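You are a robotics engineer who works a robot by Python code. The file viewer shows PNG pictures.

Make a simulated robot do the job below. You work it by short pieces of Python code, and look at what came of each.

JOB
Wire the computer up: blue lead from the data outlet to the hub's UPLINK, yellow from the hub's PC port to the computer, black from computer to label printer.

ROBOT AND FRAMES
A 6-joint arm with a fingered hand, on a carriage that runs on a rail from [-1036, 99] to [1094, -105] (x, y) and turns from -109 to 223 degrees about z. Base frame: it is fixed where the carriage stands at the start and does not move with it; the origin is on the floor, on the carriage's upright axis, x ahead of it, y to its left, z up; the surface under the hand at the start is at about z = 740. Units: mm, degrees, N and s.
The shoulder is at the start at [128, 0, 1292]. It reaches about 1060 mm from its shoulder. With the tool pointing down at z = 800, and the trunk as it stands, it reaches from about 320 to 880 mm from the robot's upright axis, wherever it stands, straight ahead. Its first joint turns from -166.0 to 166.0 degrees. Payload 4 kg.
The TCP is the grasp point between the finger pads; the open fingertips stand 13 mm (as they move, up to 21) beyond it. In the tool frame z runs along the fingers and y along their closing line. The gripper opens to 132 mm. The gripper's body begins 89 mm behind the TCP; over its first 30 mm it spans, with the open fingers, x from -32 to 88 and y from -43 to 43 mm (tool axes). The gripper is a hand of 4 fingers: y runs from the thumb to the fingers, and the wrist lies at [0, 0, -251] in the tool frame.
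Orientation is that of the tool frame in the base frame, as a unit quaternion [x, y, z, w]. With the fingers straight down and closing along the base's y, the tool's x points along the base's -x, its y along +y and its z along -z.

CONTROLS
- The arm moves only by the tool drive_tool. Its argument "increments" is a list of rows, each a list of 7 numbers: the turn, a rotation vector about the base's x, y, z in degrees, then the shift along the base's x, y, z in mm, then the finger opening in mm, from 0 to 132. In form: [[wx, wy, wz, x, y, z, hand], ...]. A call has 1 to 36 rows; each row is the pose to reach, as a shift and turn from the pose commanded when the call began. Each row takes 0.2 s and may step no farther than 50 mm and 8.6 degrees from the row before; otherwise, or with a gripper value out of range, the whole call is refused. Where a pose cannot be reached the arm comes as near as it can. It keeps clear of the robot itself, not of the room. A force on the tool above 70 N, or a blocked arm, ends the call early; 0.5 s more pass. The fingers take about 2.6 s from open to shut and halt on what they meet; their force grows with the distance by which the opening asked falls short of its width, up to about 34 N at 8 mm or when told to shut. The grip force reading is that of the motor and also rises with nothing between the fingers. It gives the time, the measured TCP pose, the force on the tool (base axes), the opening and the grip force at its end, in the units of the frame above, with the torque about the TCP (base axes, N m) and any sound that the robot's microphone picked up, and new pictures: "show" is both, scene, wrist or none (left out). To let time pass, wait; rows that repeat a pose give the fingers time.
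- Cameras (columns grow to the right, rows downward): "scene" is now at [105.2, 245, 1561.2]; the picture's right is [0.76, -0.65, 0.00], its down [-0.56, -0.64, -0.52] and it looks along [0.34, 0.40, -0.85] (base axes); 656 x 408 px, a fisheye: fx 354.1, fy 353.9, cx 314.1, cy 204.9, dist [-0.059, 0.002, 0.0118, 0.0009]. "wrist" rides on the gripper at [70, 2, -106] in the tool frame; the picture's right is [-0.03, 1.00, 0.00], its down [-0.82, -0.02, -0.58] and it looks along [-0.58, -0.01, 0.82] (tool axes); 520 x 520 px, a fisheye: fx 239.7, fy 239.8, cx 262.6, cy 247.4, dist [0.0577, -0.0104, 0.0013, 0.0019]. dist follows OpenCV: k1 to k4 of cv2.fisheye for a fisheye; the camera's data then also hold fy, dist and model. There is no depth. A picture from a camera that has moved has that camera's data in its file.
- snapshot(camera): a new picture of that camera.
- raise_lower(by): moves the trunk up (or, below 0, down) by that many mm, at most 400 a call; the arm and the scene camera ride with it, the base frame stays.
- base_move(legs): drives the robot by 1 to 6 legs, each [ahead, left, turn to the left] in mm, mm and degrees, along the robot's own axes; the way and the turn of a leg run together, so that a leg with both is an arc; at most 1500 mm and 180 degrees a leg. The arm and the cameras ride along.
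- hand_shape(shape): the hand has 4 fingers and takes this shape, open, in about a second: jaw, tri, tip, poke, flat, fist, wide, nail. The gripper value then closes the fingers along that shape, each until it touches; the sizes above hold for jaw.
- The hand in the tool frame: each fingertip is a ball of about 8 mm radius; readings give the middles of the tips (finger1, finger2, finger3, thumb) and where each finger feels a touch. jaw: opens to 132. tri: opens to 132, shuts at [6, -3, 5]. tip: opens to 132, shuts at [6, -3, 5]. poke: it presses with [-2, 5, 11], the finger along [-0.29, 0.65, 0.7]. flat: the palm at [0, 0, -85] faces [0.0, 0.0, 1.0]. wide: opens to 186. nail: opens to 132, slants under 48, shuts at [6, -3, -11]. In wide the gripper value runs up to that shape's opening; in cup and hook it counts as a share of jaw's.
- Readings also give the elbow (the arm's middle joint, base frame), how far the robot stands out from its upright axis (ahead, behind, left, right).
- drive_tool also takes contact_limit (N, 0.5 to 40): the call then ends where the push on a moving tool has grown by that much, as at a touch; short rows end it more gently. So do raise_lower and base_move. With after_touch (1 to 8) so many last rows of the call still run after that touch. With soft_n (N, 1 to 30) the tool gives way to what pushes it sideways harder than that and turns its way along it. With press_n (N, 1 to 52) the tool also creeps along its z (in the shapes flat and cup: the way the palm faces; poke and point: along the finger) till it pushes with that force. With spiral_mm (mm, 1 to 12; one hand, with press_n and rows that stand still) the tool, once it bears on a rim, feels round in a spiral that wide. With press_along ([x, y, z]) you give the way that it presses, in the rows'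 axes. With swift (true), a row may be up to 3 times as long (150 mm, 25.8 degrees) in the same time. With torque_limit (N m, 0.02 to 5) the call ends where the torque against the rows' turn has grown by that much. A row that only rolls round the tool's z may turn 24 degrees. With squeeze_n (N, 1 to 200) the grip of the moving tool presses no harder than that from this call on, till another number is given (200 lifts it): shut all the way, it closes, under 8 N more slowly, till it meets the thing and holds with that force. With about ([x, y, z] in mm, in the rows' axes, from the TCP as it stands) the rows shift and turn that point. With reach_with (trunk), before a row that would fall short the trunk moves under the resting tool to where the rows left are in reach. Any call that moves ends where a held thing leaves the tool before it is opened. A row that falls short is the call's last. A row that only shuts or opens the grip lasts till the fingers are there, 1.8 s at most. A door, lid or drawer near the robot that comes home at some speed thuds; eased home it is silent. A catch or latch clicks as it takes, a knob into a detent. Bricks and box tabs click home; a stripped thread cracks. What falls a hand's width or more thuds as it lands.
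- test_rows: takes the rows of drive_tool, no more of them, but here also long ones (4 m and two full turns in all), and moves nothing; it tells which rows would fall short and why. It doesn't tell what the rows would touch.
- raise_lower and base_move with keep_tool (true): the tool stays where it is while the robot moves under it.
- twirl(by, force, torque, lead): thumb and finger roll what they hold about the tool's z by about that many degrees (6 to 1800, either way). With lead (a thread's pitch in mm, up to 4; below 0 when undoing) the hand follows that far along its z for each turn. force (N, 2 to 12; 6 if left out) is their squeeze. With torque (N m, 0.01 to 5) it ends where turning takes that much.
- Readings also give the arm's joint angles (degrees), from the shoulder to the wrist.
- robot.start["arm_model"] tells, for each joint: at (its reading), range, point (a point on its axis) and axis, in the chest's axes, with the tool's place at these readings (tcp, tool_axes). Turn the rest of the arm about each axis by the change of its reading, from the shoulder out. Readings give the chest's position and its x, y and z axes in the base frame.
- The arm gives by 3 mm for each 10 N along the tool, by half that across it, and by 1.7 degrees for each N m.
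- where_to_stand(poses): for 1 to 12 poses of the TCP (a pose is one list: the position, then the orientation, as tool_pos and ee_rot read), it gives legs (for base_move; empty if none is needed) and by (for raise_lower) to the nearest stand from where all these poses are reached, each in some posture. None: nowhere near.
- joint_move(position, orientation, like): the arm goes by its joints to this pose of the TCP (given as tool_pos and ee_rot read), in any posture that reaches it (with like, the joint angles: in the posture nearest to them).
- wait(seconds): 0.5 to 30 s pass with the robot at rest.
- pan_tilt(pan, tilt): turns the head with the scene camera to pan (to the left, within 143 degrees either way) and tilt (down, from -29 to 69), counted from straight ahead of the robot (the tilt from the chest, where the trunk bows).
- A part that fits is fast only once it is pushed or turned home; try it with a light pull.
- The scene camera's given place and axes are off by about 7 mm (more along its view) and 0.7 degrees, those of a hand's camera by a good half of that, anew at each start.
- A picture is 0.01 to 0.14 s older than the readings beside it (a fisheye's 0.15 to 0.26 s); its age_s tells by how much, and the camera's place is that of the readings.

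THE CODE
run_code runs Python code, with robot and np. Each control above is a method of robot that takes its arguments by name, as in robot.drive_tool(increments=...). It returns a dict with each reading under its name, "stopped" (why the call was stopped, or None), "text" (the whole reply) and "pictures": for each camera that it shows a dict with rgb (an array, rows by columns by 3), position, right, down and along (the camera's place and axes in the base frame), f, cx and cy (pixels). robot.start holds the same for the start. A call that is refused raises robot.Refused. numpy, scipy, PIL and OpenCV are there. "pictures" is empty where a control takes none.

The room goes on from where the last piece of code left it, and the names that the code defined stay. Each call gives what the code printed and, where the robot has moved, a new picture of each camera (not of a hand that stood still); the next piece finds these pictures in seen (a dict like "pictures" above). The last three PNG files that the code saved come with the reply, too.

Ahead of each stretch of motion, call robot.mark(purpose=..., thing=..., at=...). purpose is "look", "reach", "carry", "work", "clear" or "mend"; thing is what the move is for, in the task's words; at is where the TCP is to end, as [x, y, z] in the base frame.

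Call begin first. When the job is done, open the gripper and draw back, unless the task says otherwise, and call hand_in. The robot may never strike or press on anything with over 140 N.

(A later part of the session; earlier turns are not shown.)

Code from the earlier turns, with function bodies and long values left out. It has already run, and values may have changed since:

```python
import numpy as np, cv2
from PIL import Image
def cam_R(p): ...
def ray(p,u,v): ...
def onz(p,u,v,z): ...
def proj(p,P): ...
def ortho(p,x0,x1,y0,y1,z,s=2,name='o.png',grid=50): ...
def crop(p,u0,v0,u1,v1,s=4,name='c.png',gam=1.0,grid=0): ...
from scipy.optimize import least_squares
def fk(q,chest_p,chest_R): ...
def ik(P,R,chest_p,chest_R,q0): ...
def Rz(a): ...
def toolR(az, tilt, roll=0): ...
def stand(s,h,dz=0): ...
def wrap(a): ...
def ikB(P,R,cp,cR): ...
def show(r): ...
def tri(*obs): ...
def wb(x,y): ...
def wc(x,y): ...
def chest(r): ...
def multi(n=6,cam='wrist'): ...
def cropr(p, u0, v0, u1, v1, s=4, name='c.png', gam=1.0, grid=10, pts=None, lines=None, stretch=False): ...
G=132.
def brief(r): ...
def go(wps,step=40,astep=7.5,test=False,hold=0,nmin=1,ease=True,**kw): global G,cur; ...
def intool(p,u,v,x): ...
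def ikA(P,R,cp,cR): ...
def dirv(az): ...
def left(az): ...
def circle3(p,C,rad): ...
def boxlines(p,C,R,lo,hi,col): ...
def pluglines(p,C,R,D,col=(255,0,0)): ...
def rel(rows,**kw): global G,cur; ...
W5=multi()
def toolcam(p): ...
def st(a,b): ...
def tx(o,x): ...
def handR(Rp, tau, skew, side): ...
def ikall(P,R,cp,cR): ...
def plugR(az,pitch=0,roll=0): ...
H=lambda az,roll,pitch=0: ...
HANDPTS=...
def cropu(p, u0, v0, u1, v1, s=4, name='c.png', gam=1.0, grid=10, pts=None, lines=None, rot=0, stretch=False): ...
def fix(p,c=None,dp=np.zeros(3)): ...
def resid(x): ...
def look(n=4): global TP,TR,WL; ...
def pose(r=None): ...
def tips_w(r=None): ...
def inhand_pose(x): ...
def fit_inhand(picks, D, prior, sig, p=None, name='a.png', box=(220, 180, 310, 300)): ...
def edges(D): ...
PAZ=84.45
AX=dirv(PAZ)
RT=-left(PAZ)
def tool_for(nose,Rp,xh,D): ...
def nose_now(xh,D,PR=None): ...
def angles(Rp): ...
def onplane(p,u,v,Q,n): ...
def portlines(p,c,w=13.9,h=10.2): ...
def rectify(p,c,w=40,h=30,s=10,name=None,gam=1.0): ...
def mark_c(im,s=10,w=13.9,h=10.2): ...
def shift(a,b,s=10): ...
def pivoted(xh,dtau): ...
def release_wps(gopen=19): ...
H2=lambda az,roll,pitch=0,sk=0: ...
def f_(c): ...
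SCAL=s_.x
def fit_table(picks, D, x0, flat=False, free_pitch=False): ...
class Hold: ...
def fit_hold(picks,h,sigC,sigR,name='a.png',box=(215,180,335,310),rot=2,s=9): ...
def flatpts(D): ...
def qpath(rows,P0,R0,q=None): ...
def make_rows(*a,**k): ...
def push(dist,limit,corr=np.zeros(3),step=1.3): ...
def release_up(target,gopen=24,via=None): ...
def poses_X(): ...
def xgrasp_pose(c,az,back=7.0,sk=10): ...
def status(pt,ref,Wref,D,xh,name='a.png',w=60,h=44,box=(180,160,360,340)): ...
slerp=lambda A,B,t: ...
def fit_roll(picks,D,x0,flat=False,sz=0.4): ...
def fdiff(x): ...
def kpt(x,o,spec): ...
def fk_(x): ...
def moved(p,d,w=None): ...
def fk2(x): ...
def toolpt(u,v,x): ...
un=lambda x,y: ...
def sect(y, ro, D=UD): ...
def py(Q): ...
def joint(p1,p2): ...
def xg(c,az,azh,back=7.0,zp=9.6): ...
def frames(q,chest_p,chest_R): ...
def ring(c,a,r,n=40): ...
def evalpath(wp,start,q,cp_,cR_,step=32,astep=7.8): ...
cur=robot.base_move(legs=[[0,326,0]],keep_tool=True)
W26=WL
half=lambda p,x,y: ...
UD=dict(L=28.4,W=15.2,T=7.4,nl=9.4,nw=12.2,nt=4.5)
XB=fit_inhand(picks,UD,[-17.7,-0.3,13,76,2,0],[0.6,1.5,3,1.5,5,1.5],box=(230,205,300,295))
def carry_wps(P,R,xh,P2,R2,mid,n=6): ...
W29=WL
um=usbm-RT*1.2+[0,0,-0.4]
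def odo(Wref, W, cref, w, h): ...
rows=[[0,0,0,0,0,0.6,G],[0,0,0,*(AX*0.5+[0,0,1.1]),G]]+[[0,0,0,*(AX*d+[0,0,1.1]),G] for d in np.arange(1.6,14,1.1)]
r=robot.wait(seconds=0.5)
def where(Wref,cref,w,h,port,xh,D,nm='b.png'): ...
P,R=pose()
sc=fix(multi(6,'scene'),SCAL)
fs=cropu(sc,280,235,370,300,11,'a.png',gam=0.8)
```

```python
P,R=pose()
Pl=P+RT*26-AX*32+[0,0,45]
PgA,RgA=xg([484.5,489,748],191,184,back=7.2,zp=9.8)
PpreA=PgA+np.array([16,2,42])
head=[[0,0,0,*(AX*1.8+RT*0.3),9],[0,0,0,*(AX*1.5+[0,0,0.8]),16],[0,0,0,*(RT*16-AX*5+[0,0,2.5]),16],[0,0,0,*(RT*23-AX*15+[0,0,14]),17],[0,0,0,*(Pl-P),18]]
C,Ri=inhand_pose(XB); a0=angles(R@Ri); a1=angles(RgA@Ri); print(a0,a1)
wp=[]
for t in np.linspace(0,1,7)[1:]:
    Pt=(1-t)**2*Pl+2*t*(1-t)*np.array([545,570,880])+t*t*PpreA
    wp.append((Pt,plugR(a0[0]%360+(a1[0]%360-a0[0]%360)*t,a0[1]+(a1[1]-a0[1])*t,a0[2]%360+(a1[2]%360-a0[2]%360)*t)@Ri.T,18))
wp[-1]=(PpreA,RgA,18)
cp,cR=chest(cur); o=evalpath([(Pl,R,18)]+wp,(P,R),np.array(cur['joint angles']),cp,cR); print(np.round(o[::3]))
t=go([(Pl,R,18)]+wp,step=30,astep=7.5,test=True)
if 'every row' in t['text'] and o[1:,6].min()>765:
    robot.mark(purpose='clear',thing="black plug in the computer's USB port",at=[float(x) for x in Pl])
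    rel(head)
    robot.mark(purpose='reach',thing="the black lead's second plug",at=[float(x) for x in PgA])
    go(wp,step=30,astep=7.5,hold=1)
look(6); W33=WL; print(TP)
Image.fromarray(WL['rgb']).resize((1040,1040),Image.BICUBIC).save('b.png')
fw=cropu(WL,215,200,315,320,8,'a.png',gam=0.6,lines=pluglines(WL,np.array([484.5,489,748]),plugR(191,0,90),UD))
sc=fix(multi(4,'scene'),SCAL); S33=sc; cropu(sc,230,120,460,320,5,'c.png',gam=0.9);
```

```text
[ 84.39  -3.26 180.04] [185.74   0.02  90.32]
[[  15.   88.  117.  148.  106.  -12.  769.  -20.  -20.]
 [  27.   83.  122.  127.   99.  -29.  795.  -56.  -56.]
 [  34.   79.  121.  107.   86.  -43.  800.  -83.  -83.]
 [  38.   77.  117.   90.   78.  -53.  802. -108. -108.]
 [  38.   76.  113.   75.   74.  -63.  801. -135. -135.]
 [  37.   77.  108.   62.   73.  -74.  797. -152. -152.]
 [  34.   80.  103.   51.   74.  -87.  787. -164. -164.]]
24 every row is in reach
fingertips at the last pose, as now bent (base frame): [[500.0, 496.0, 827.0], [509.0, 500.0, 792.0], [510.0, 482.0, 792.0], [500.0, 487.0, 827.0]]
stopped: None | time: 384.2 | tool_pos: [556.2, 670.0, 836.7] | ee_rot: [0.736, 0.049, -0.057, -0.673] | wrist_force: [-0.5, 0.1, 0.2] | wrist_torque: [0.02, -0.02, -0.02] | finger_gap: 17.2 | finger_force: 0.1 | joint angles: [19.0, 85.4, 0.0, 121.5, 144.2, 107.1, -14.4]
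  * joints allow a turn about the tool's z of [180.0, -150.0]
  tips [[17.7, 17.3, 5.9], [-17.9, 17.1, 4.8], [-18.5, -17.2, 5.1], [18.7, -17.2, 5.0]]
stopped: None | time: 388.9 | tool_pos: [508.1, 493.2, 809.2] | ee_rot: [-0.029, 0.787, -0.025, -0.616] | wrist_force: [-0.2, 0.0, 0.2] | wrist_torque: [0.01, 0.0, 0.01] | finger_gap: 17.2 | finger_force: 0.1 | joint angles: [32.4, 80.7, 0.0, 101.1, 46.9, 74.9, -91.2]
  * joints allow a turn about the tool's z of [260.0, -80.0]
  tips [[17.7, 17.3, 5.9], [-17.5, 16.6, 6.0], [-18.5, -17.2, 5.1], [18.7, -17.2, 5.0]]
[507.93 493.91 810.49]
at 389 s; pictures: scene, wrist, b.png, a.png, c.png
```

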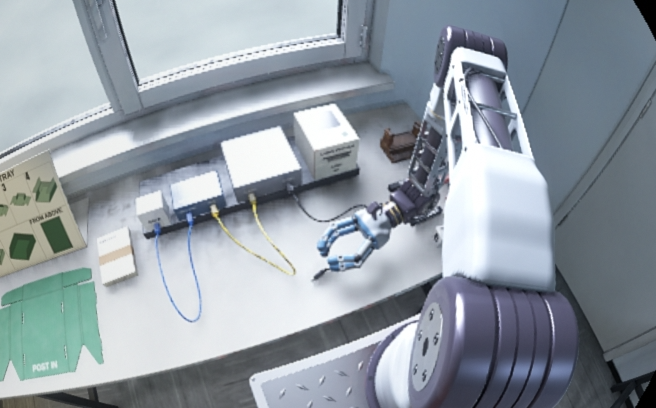

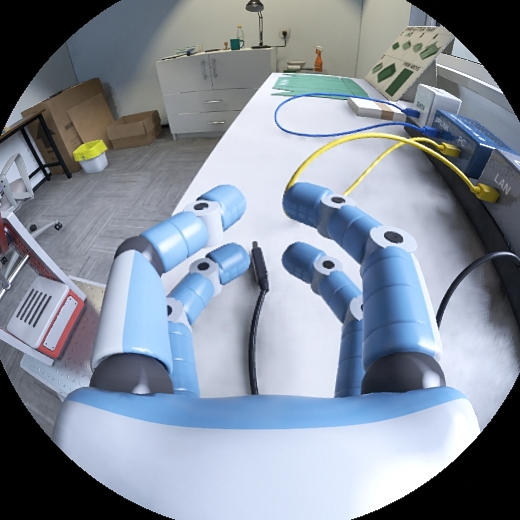

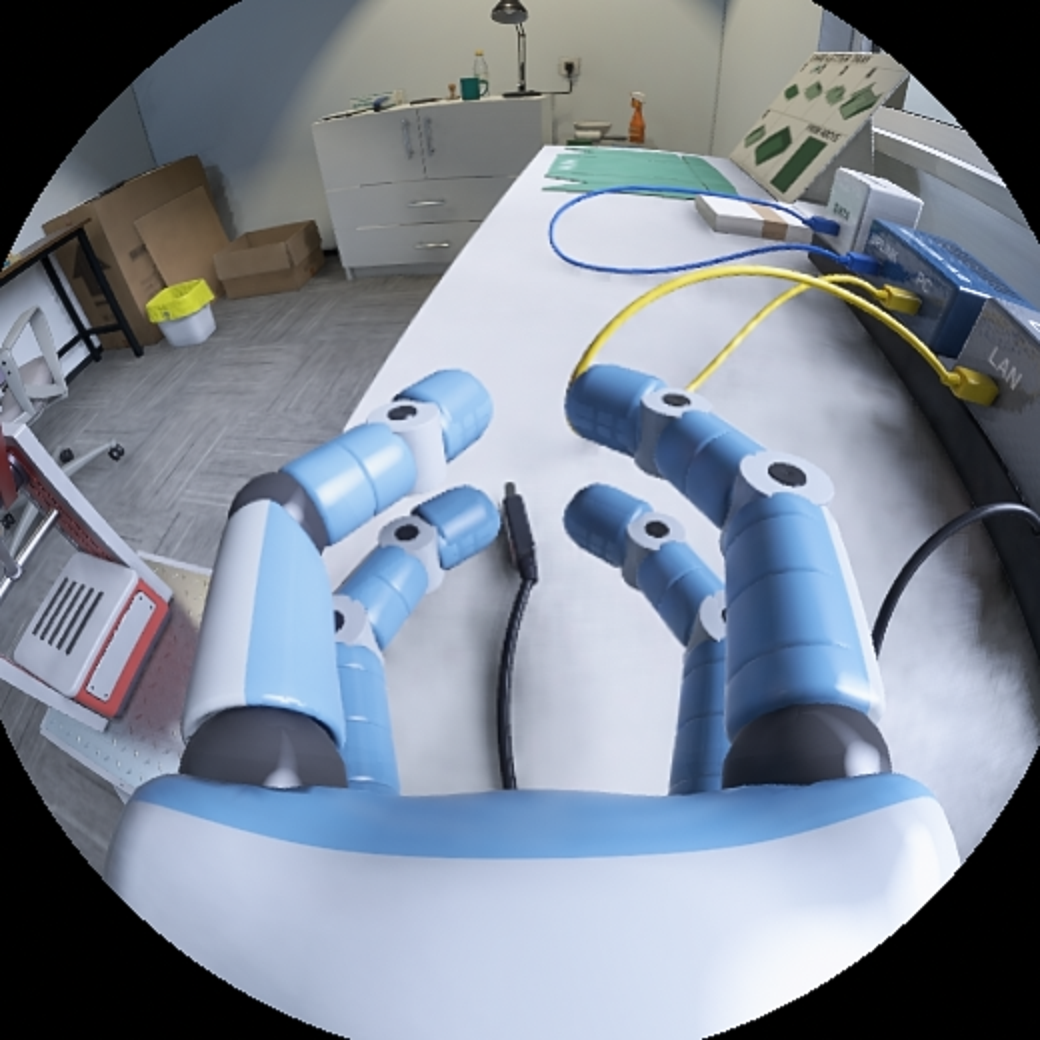

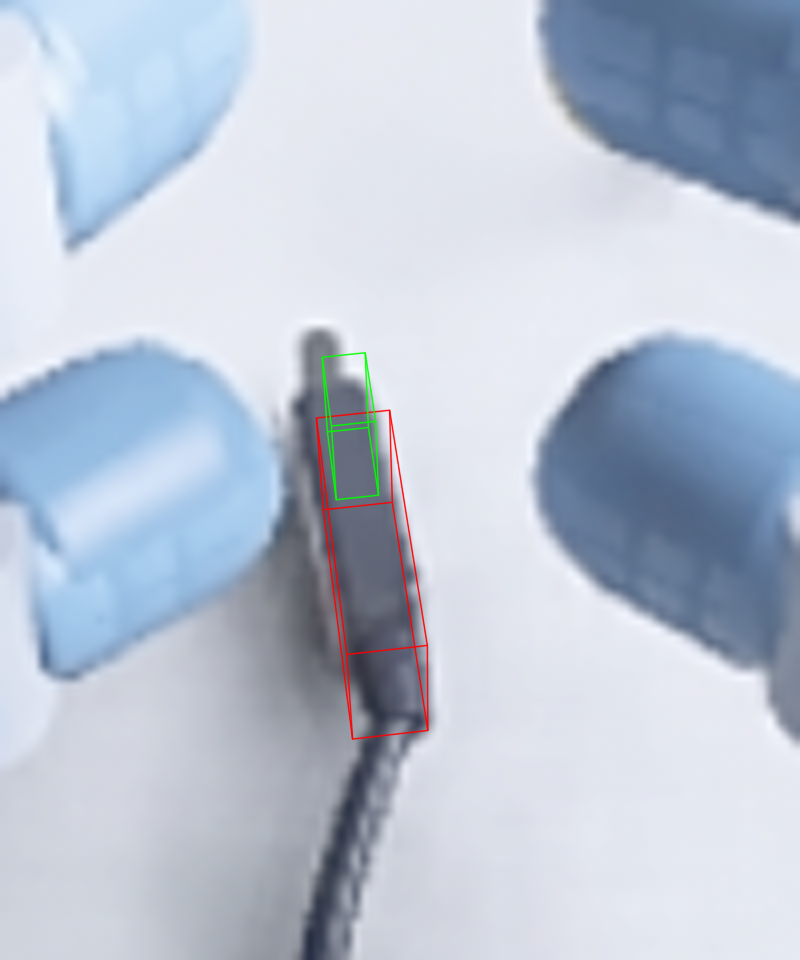

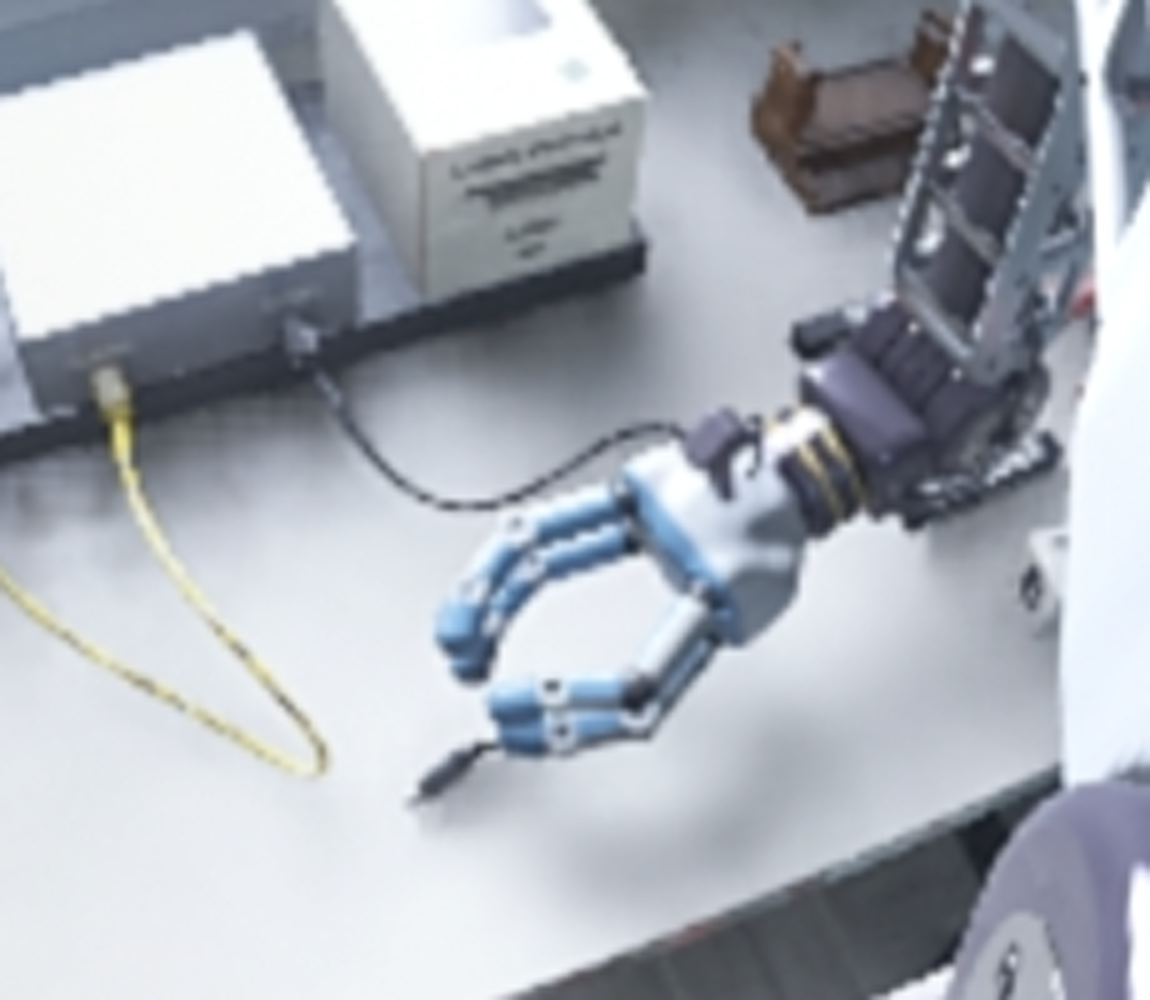

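```python
picks=[((1,-1,1),fw(297,392)),((1,1,1),fw(364,380)),((-1,-1,1),fw(345,628)),((-1,1,1),fw(420,616))]
UDs=dict(UD,L=27.6,W=14.6,T=6.8)
cA,azA,roA=fit_roll(picks,UDs,[481,486,193],sz=0.3)
cropu(WL,235,230,290,305,12,'b.png',gam=0.6,lines=pluglines(WL,cA,plugR(azA,0,90+roA),UD))
PgA,RgA=xg(cA,azA,azA-9,back=7.0,zp=9.8); print(PgA)
robot.mark(purpose='reach',thing="the black lead's second plug",at=[float(x) for x in PgA])
go([(PgA+[4,1,18],RgA,18),(PgA+[0,0,2.5],RgA,18)],step=11,hold=1,contact_limit=6)
look(6); print(TP,tips_w())
fw=cropu(WL,225,200,305,300,10,'a.png',gam=0.55,lines=pluglines(WL,cA,plugR(azA,0,90),UD))
```

```text
fit [480.69 487.49 194.72   0.1   -0.83] [ 0.4  1.6  0.1  1.9  0.1 -1.4 -0.6 -1.5  0.3 -0.1]
[487.76 489.3  768.43]
stopped: None | time: 391.1 | tool_pos: [487.1, 488.4, 772.0] | ee_rot: [-0.038, 0.787, -0.029, -0.615] | wrist_force: [-0.4, -0.4, -0.2] | wrist_torque: [0.0, -0.02, 0.02] | finger_gap: 17.2 | finger_force: 0.1 | joint angles: [30.3, 85.8, 0.0, 98.3, 48.6, 73.3, -93.2]
  * joints allow a turn about the tool's z of [260.0, -80.0]
  tips [[17.7, 17.3, 5.9], [-17.5, 16.6, 6.0], [-18.5, -17.2, 5.1], [18.7, -17.2, 5.0]]
[487.06 488.46 771.03] [[475.42 504.69 786.78]
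 [483.89 504.85 752.61]
 [488.26 471.31 751.83]
 [479.38 470.41 787.94]]
at 391 s; pictures: scene, wrist, b.png, a.png
```

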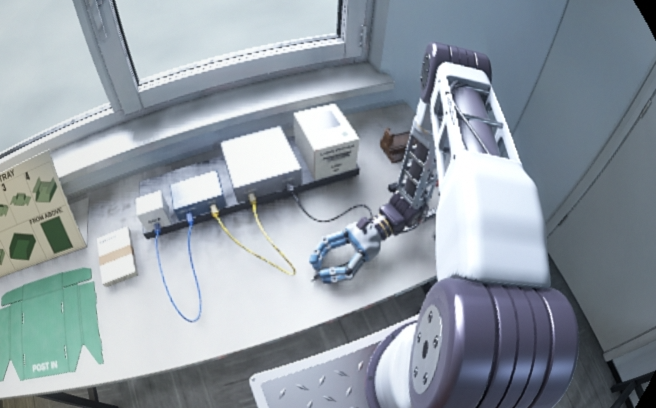

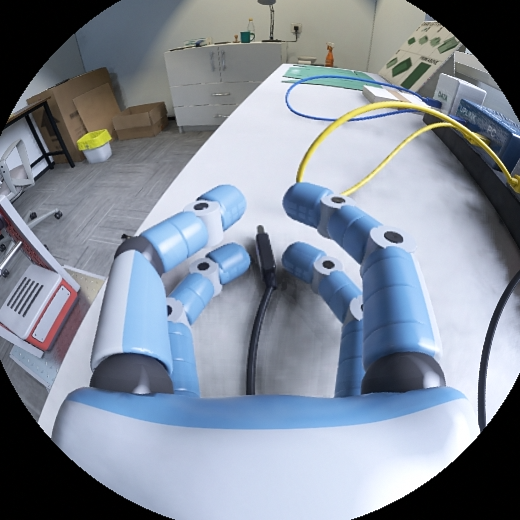

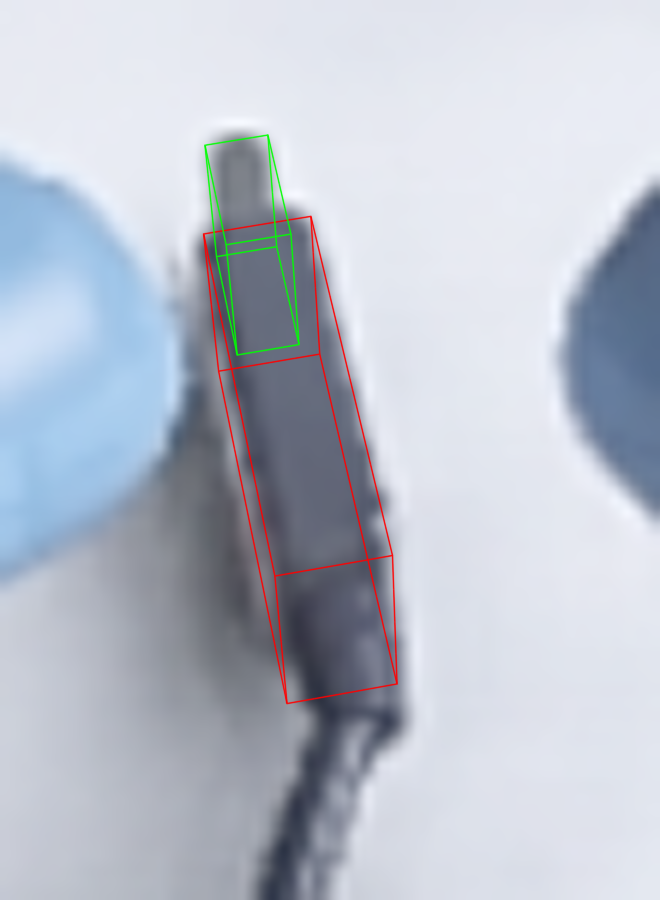

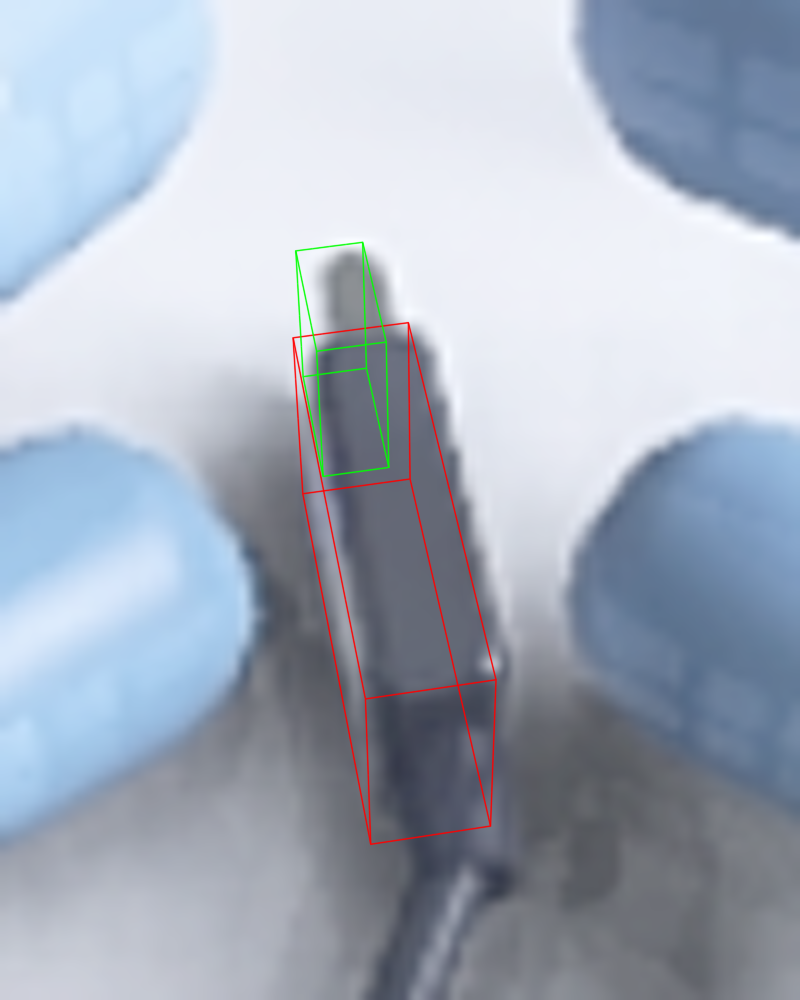

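```python
d=np.array([0.0,0.8,-2.8])
rel([[0,0,0,*(d*.6),18],[0,0,0,*d,15],[0,0,0,*d,11],[0,0,0,*d,2.5],[0,0,0,*d,2.5]])
look(6); W34=WL; print(TP,tips_w())
T=fix(toolcam(W5)); T['rgb']=WL['rgb']; C,Ri=inhand_pose(XB)
cropu(T,230,205,300,295,11,'b.png',gam=0.5,lines=pluglines(T,C,Ri,UD))
fw=cropu(WL,230,205,300,295,11,'a.png',gam=0.5)
```

```text
stopped: None | time: 393.0 | tool_pos: [489.2, 489.9, 768.1] | ee_rot: [-0.039, 0.788, -0.029, -0.614] | wrist_force: [-0.6, -0.1, 0.1] | wrist_torque: [0.01, -0.03, -0.02] | finger_gap: 0.3 | finger_force: 34.2 | joint angles: [30.3, 86.1, 0.0, 97.8, 48.6, 73.4, -93.1]
  * mean force [0.23, 0.05, 0.15]
  * touch [None, [-18.7, 3.5, 3.4], [-18.6, -4.2, 4.6], None]
  * joints allow a turn about the tool's z of [260.0, -80.0]
  tips [[17.9, 5.3, 4.7], [-18.1, 9.3, 3.6], [-18.0, -9.3, 2.5], [17.3, -2.9, 4.1]]
[488.83 490.11 767.72] [[479.48 494.54 783.96]
 [488.83 499.47 749.3 ]
 [491.61 481.05 749.64]
 [480.97 486.44 783.52]]
at 393 s; pictures: scene, wrist, b.png, a.png
```

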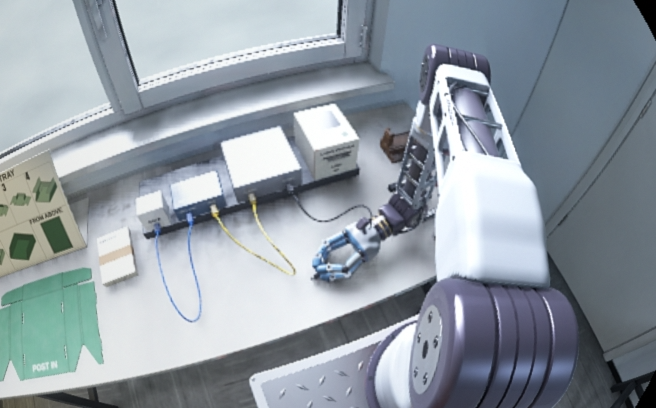

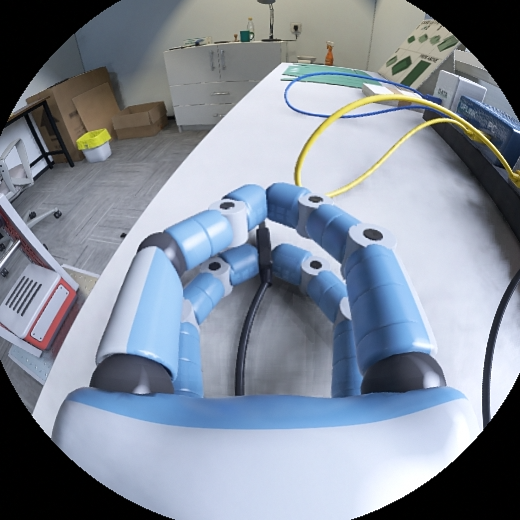

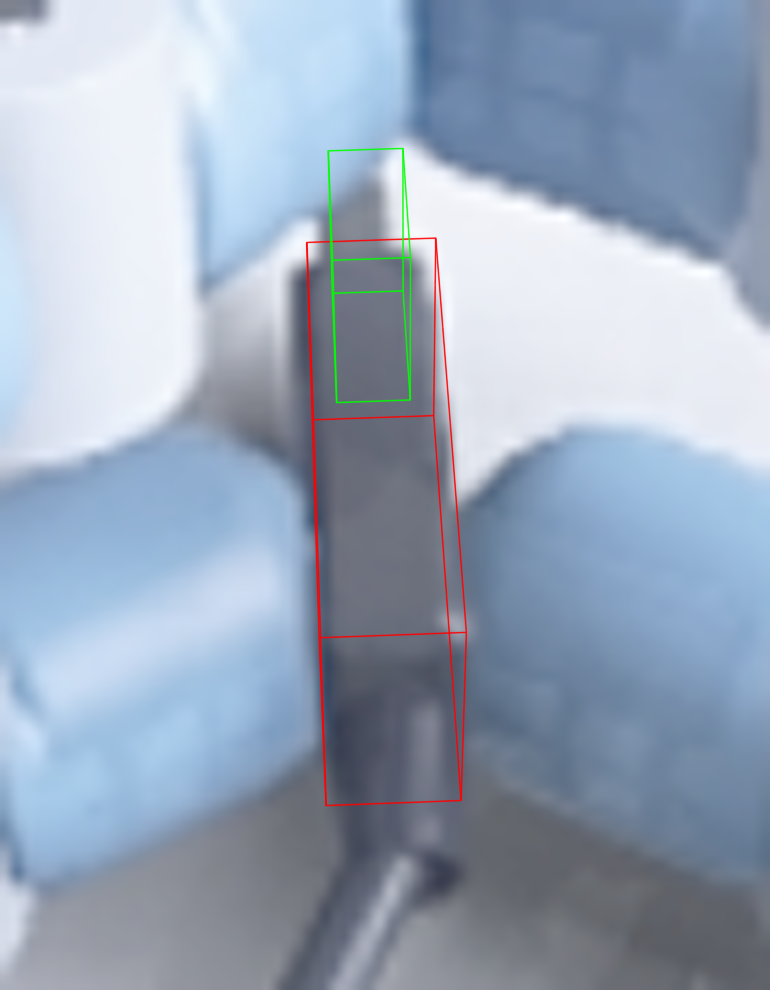

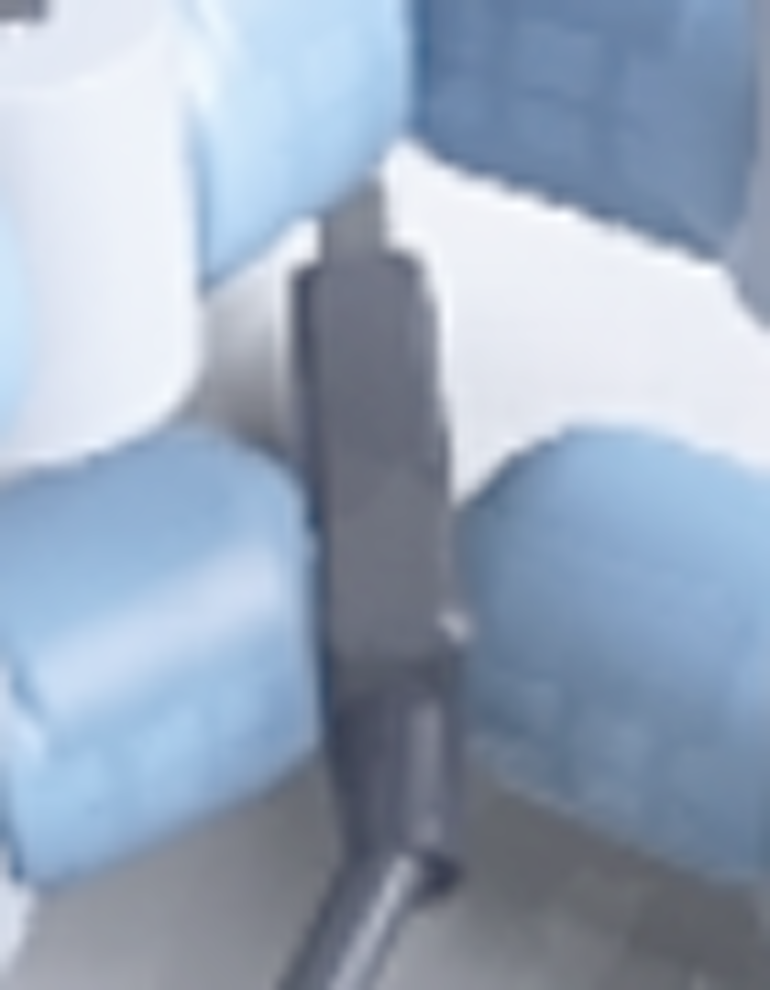

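```python
def difffit(X0,feat,pin_now,pin_ref,x0=None):
    T=fix(toolcam(W5)); C,Ri=inhand_pose(X0)
    def f(x):
        C2,R2_=inhand_pose(x); r=[]
        for Q,(du,dv) in feat:
            d=(proj(T,C2+R2_@np.array(Q,float))-proj(T,C+Ri@np.array(Q,float)))*11
            if du is not None: r.append((d[0]-du)/3)
            if dv is not None: r.append((d[1]-dv)/3.5)
        a=R2_.T@(np.array(pin_now)-C2); b=Ri.T@(np.array(pin_ref)-C)
        return r+[(a[1]-b[1])/0.8,(x[5]-X0[5])/1.5,(x[3]-X0[3])/2.5]
    s=least_squares(f,np.array(X0 if x0 is None else x0,float)); print(s.x,np.round(s.fun,1)); return s.x
XA=difffit(XB,[([14,7.2,0],(-14,10)),([18,6,0],(-15,None)),([-14,7.2,0],(6,22)),([-23,0,0],(11,18))],[-18.3,0,3.4],[-18.3,0,3.4])
prn=np.array([650.5,722.1,789.6])
P,R=pose()
P2,R2=tool_for(prn-AX*56+[0,0,18],plugR(PAZ,-4,180),XA,UD); print(P2)
wpc=carry_wps(P,R,XA,P2,R2,[535,590,935]); wpc[0]=(P+[0,2,20],R,G)
cp,cR=chest(cur); o=evalpath(wpc,(P,R),np.array(cur['joint angles']),cp,cR,step=26,astep=6.5); print(np.round(o[::2]))
t=go(wpc,step=24,astep=6.3,test=True)
robot.mark(purpose='carry',thing="black lead's second plug to the label printer's USB port",at=[float(x) for x in P2+AX*65-[0,0,18]])
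if 'every row' in t['text'] and o[1:,6].min()>755 and o[:,7].max()<-30: go(wpc,step=24,astep=6.3,hold=2)
print(cur.get('mean force'))
look(6); W35=WL
Image.fromarray(np.rot90(WL['rgb'],3)).resize((1040,1040),Image.BICUBIC).save('b.png')
sc=fix(multi(4,'scene'),SCAL); ortho(sc,420,940,380,800,745,2,'o.png')
T=fix(toolcam(W5)); T['rgb']=WL['rgb']; C,Ri=inhand_pose(XA)
fw=cropu(T,230,205,300,295,11,'a.png',gam=0.45,lines=pluglines(T,C,Ri,UD))
```

```text
[-17.98  -0.13  12.34  74.84   3.82   0.5 ] [ 0.2  0.  -0.2 -0.2 -0.6  0.1  0.5  0.2  0.1 -0.5]
[662.61 633.84 810.28]
[189.19   1.2   90.37] [ 84.45  -4.   180.  ]
[[  30.   83.  101.   49.   74.  -92.  762. -155. -155.]
 [  33.   78.  106.   55.   73.  -84.  791. -166. -166.]
 [  35.   75.  111.   60.   72.  -76.  812. -158. -158.]
 [  37.   73.  113.   66.   72.  -69.  820. -145. -145.]
 [  38.   72.  115.   73.   73.  -61.  825. -135. -135.]
 [  40.   71.  117.   79.   74.  -54.  828. -124. -124.]
 [  41.   72.  118.   86.   75.  -48.  825. -111. -111.]
 [  42.   73.  120.   93.   77.  -42.  823. -101. -101.]
 [  42.   75.  120.  101.   81.  -36.  814.  -93.  -93.]
 [  42.   78.  120.  109.   85.  -29.  805.  -84.  -84.]
 [  41.   82.  118.  117.   91.  -22.  791.  -75.  -75.]
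 [  40.   86.  115.  125.   94.  -16.  766.  -64.  -64.]]
28 every row is in reach
fingertips at the last pose, as now bent (base frame): [[679.0, 640.0, 804.0], [644.0, 632.0, 801.0], [644.0, 635.0, 819.0], [679.0, 641.0, 812.0]]
stopped: None | time: 399.1 | tool_pos: [661.4, 633.5, 810.6] | ee_rot: [0.751, 0.052, -0.067, -0.655] | wrist_force: [0.4, -0.1, 0.3] | wrist_torque: [0.03, 0.0, 0.02] | finger_gap: 0.3 | finger_force: 33.5 | joint angles: [39.5, 85.8, 0.0, 115.2, 124.7, 94.4, -15.5]
  * mean force [-0.27, 0.15, -0.08]
  * touch [None, [-17.3, 4.0, 3.4], [-18.5, -4.2, 4.0], None]
  * joints allow a turn about the tool's z of [180.0, -150.0]
  tips [[17.9, 5.3, 4.7], [-17.6, 8.7, 2.9], [-18.0, -9.3, 2.5], [17.3, -2.9, 4.1]]
[-0.27, 0.15, -0.08]
at 399 s; pictures: scene, wrist, b.png, o.png, a.png
```

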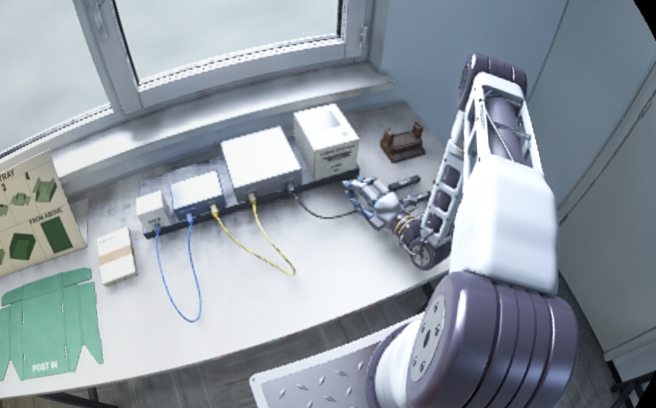

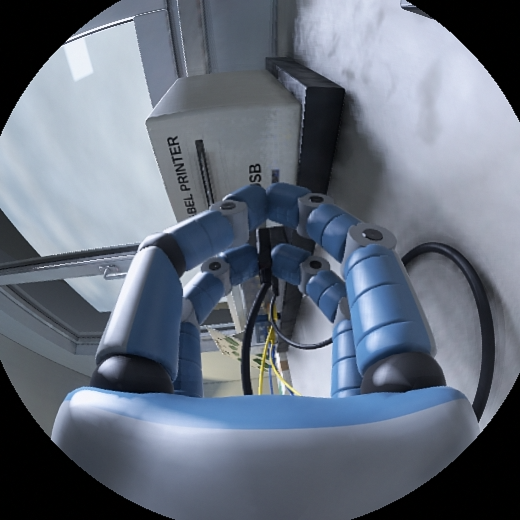

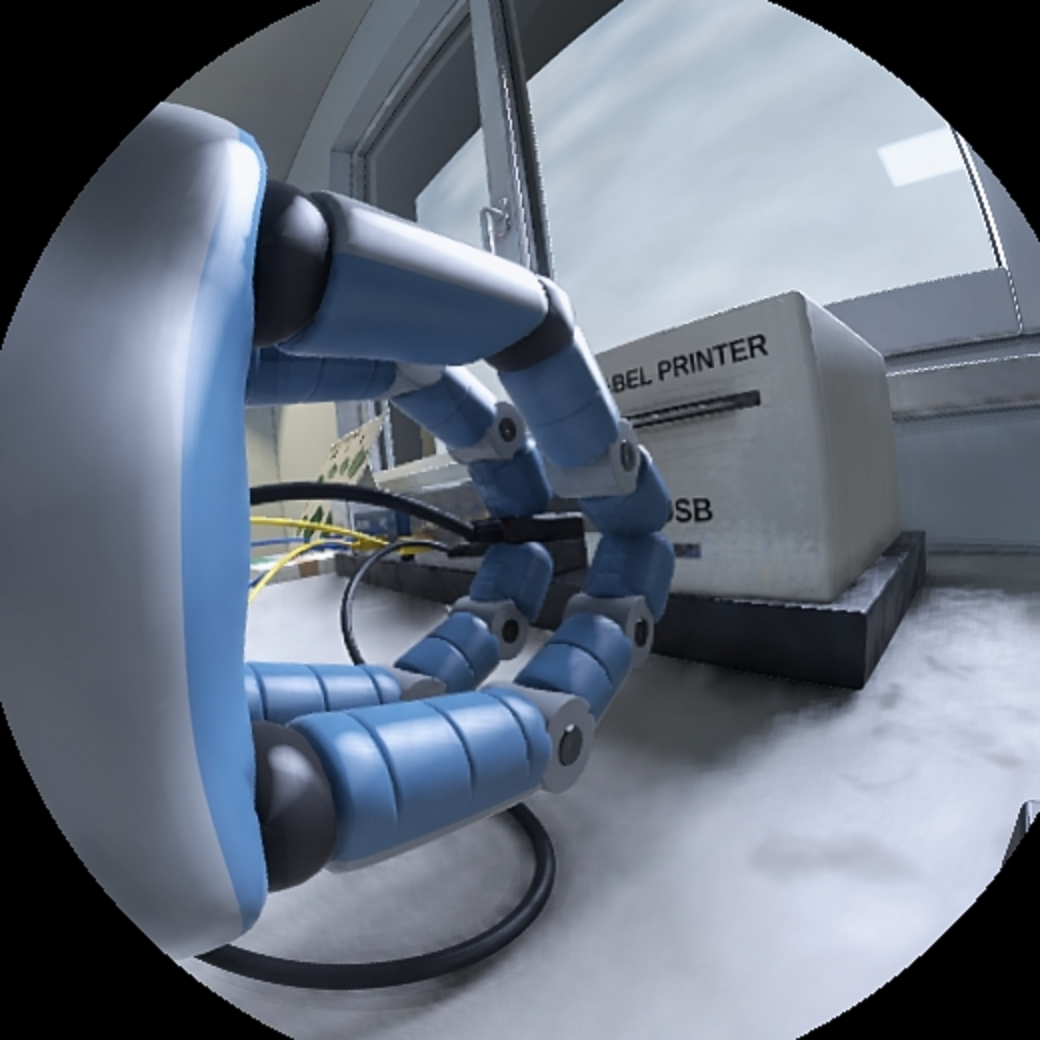

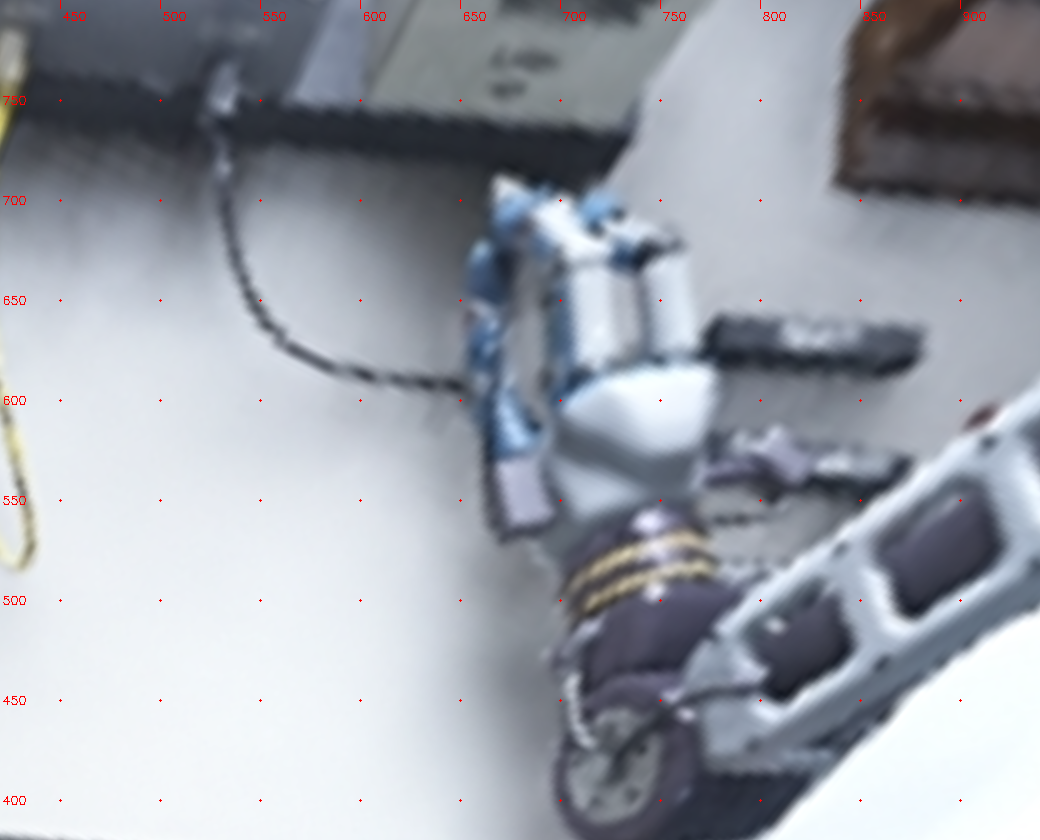

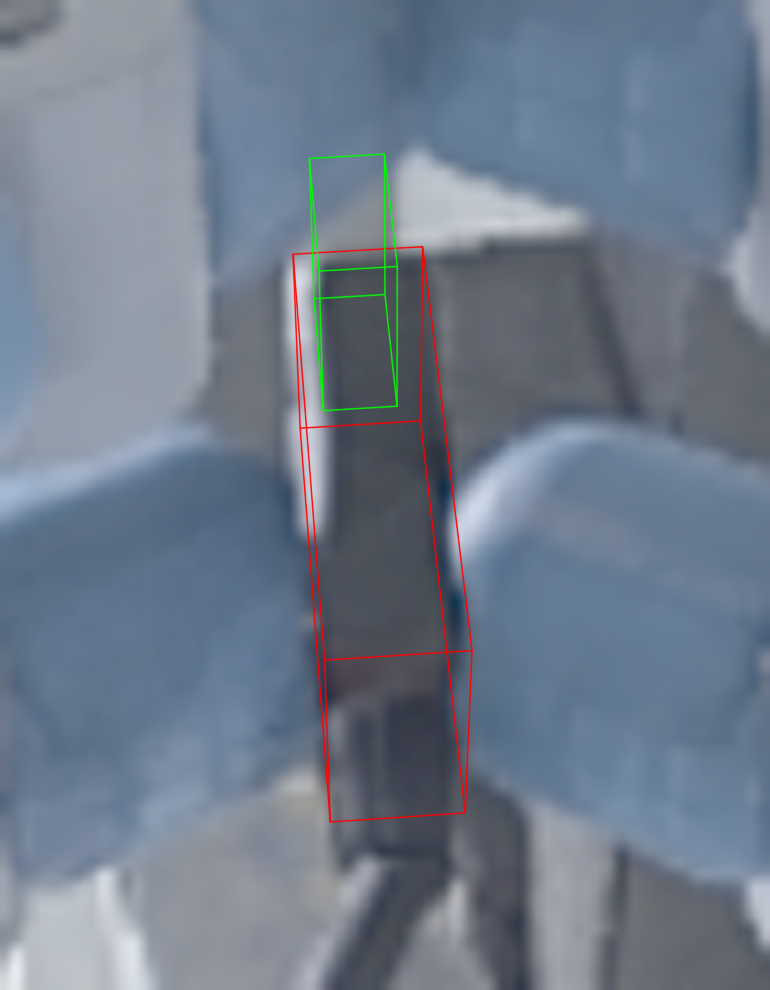

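```python
cref=prn+RT*14+[0,0,8]
a=rectify(W35,cref,76,60,name='a.png',gam=0.8); b=rectify(W26,cref,76,60,name='b.png',gam=0.8)
n,Rp=nose_now(XA,UD,(TP,TR)); print(n,(prn-n)@AX,(prn-n)@RT,(prn-n)[2],angles(Rp))
# check the face plane: printer's right edge seen from two sides
c2=prn+RT*25+[0,0,40]
Image.fromarray(np.hstack([rectify(W35,c2,100,130,s=5),rectify(W26,c2,100,130,s=5)])).save('c.png')
```

```text
[645.18 665.09 808.09] 57.258053118044906 -0.21916148700042135 -18.491265398484188 [ 84.4   -4.08 180.35]
at 399 s; pictures: a.png, b.png, c.png
```

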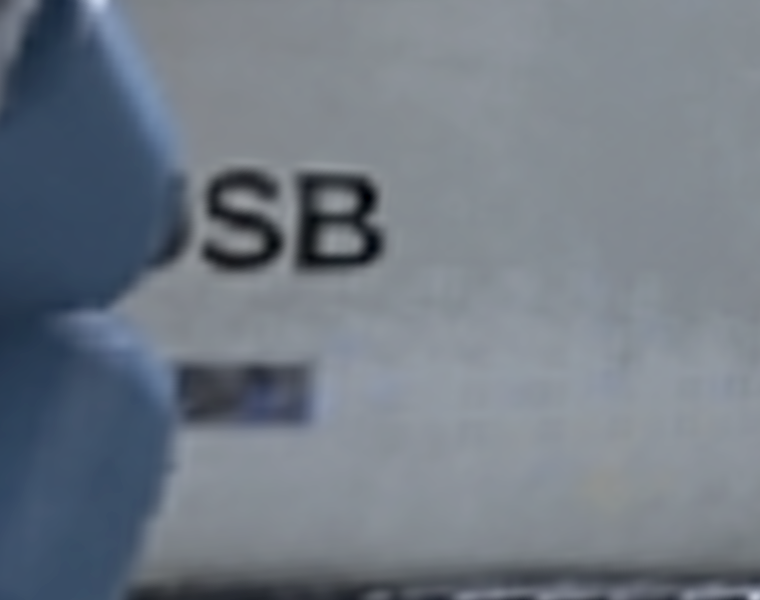

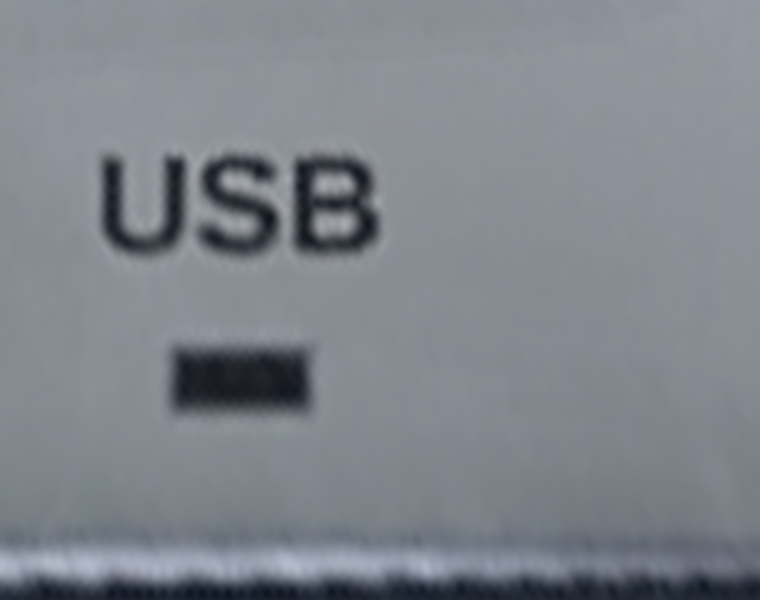

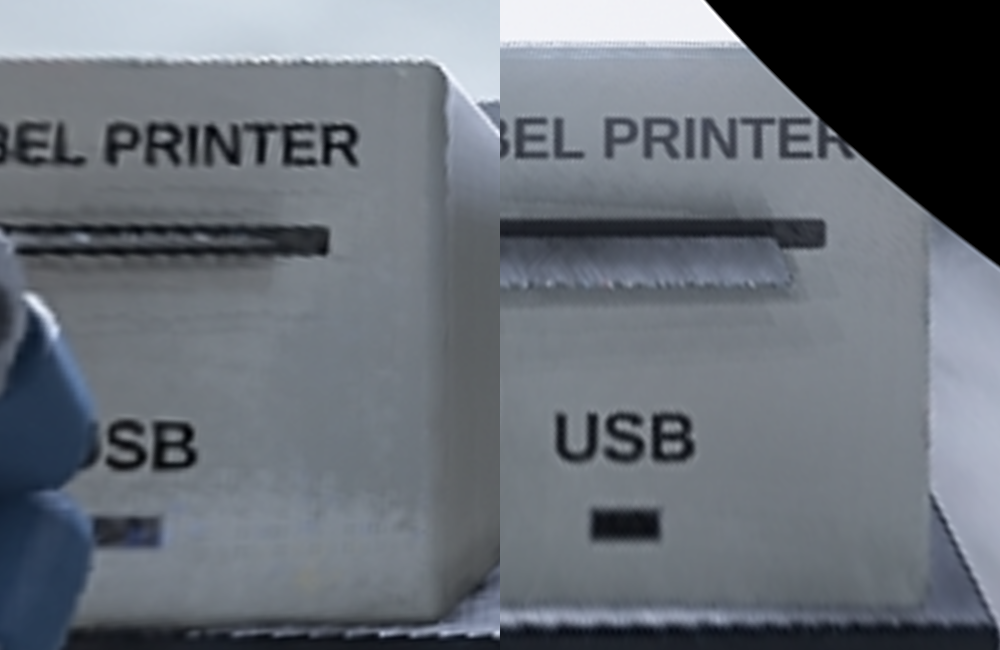

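```python
pr=prn+RT*0.25+[0,0,-1.4]
P1,R1=tool_for(pr-AX*5.0+[0,0,0.7],plugR(PAZ,-1.8,180),XA,UD)
print((P1+HANDPTS@R1.T)[:,2].min())
robot.mark(purpose='carry',thing="black lead's second plug to the label printer's USB port",at=[float(x) for x in P1+AX*14])
go([(P1-AX*20+[0,0,7],R1,G),(P1,R1,G)],step=11,hold=2)
print(cur.get('mean force'))
refQ=pr+RT*34+[0,0,72]
where(W35,refQ,44,42,pr,XA,UD,'a.png'); W36=WL
for ref,w,h in ((refQ,44,42),(pr+RT*48+[0,0,-16],28,24),(pr+RT*52+[0,0,92],26,22)): print(shift(rectify(W35,ref,w,h),rectify(WL,ref,w,h)))
c2=pr+RT*35+[0,0,35]
Image.fromarray(np.hstack([rectify(W35,c2,80,140,s=6),rectify(WL,c2,80,140,s=6)])).save('c.png')
Image.fromarray(np.rot90(WL['rgb'],3)).resize((1040,1040),Image.BICUBIC).save('b.png')
```

```text
744.4012084359956
stopped: None | time: 401.0 | tool_pos: [668.4, 685.2, 790.1] | ee_rot: [0.737, 0.058, -0.062, -0.671] | wrist_force: [0.4, 0.3, 0.2] | wrist_torque: [0.02, 0.0, 0.03] | finger_gap: 0.3 | finger_force: 34.2 | joint angles: [34.5, 88.8, 0.0, 105.9, 129.4, 94.0, -10.5]
  * mean force [0.08, 0.41, -0.39]
  * touch [None, [-18.2, 3.6, 3.6], [-18.2, -3.7, 4.1], None]
  * joints allow a turn about the tool's z of [180.0, -160.0]
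  tips [[17.9, 5.3, 4.7], [-17.6, 8.7, 2.9], [-18.0, -9.3, 2.5], [17.3, -2.9, 4.1]]
[0.08, 0.41, -0.39]
odo 0.94 -2.6 1.5 1.7 | depth -5.13 right 1.00 up -0.87 [ 84.56  -1.49 179.88]
(-1.6, 0.9, 0.94)
(5.0, 2.3, 0.27)
(-1.6, 0.0, 0.97)
at 401 s; pictures: scene, wrist, a.png, c.png, b.png
```

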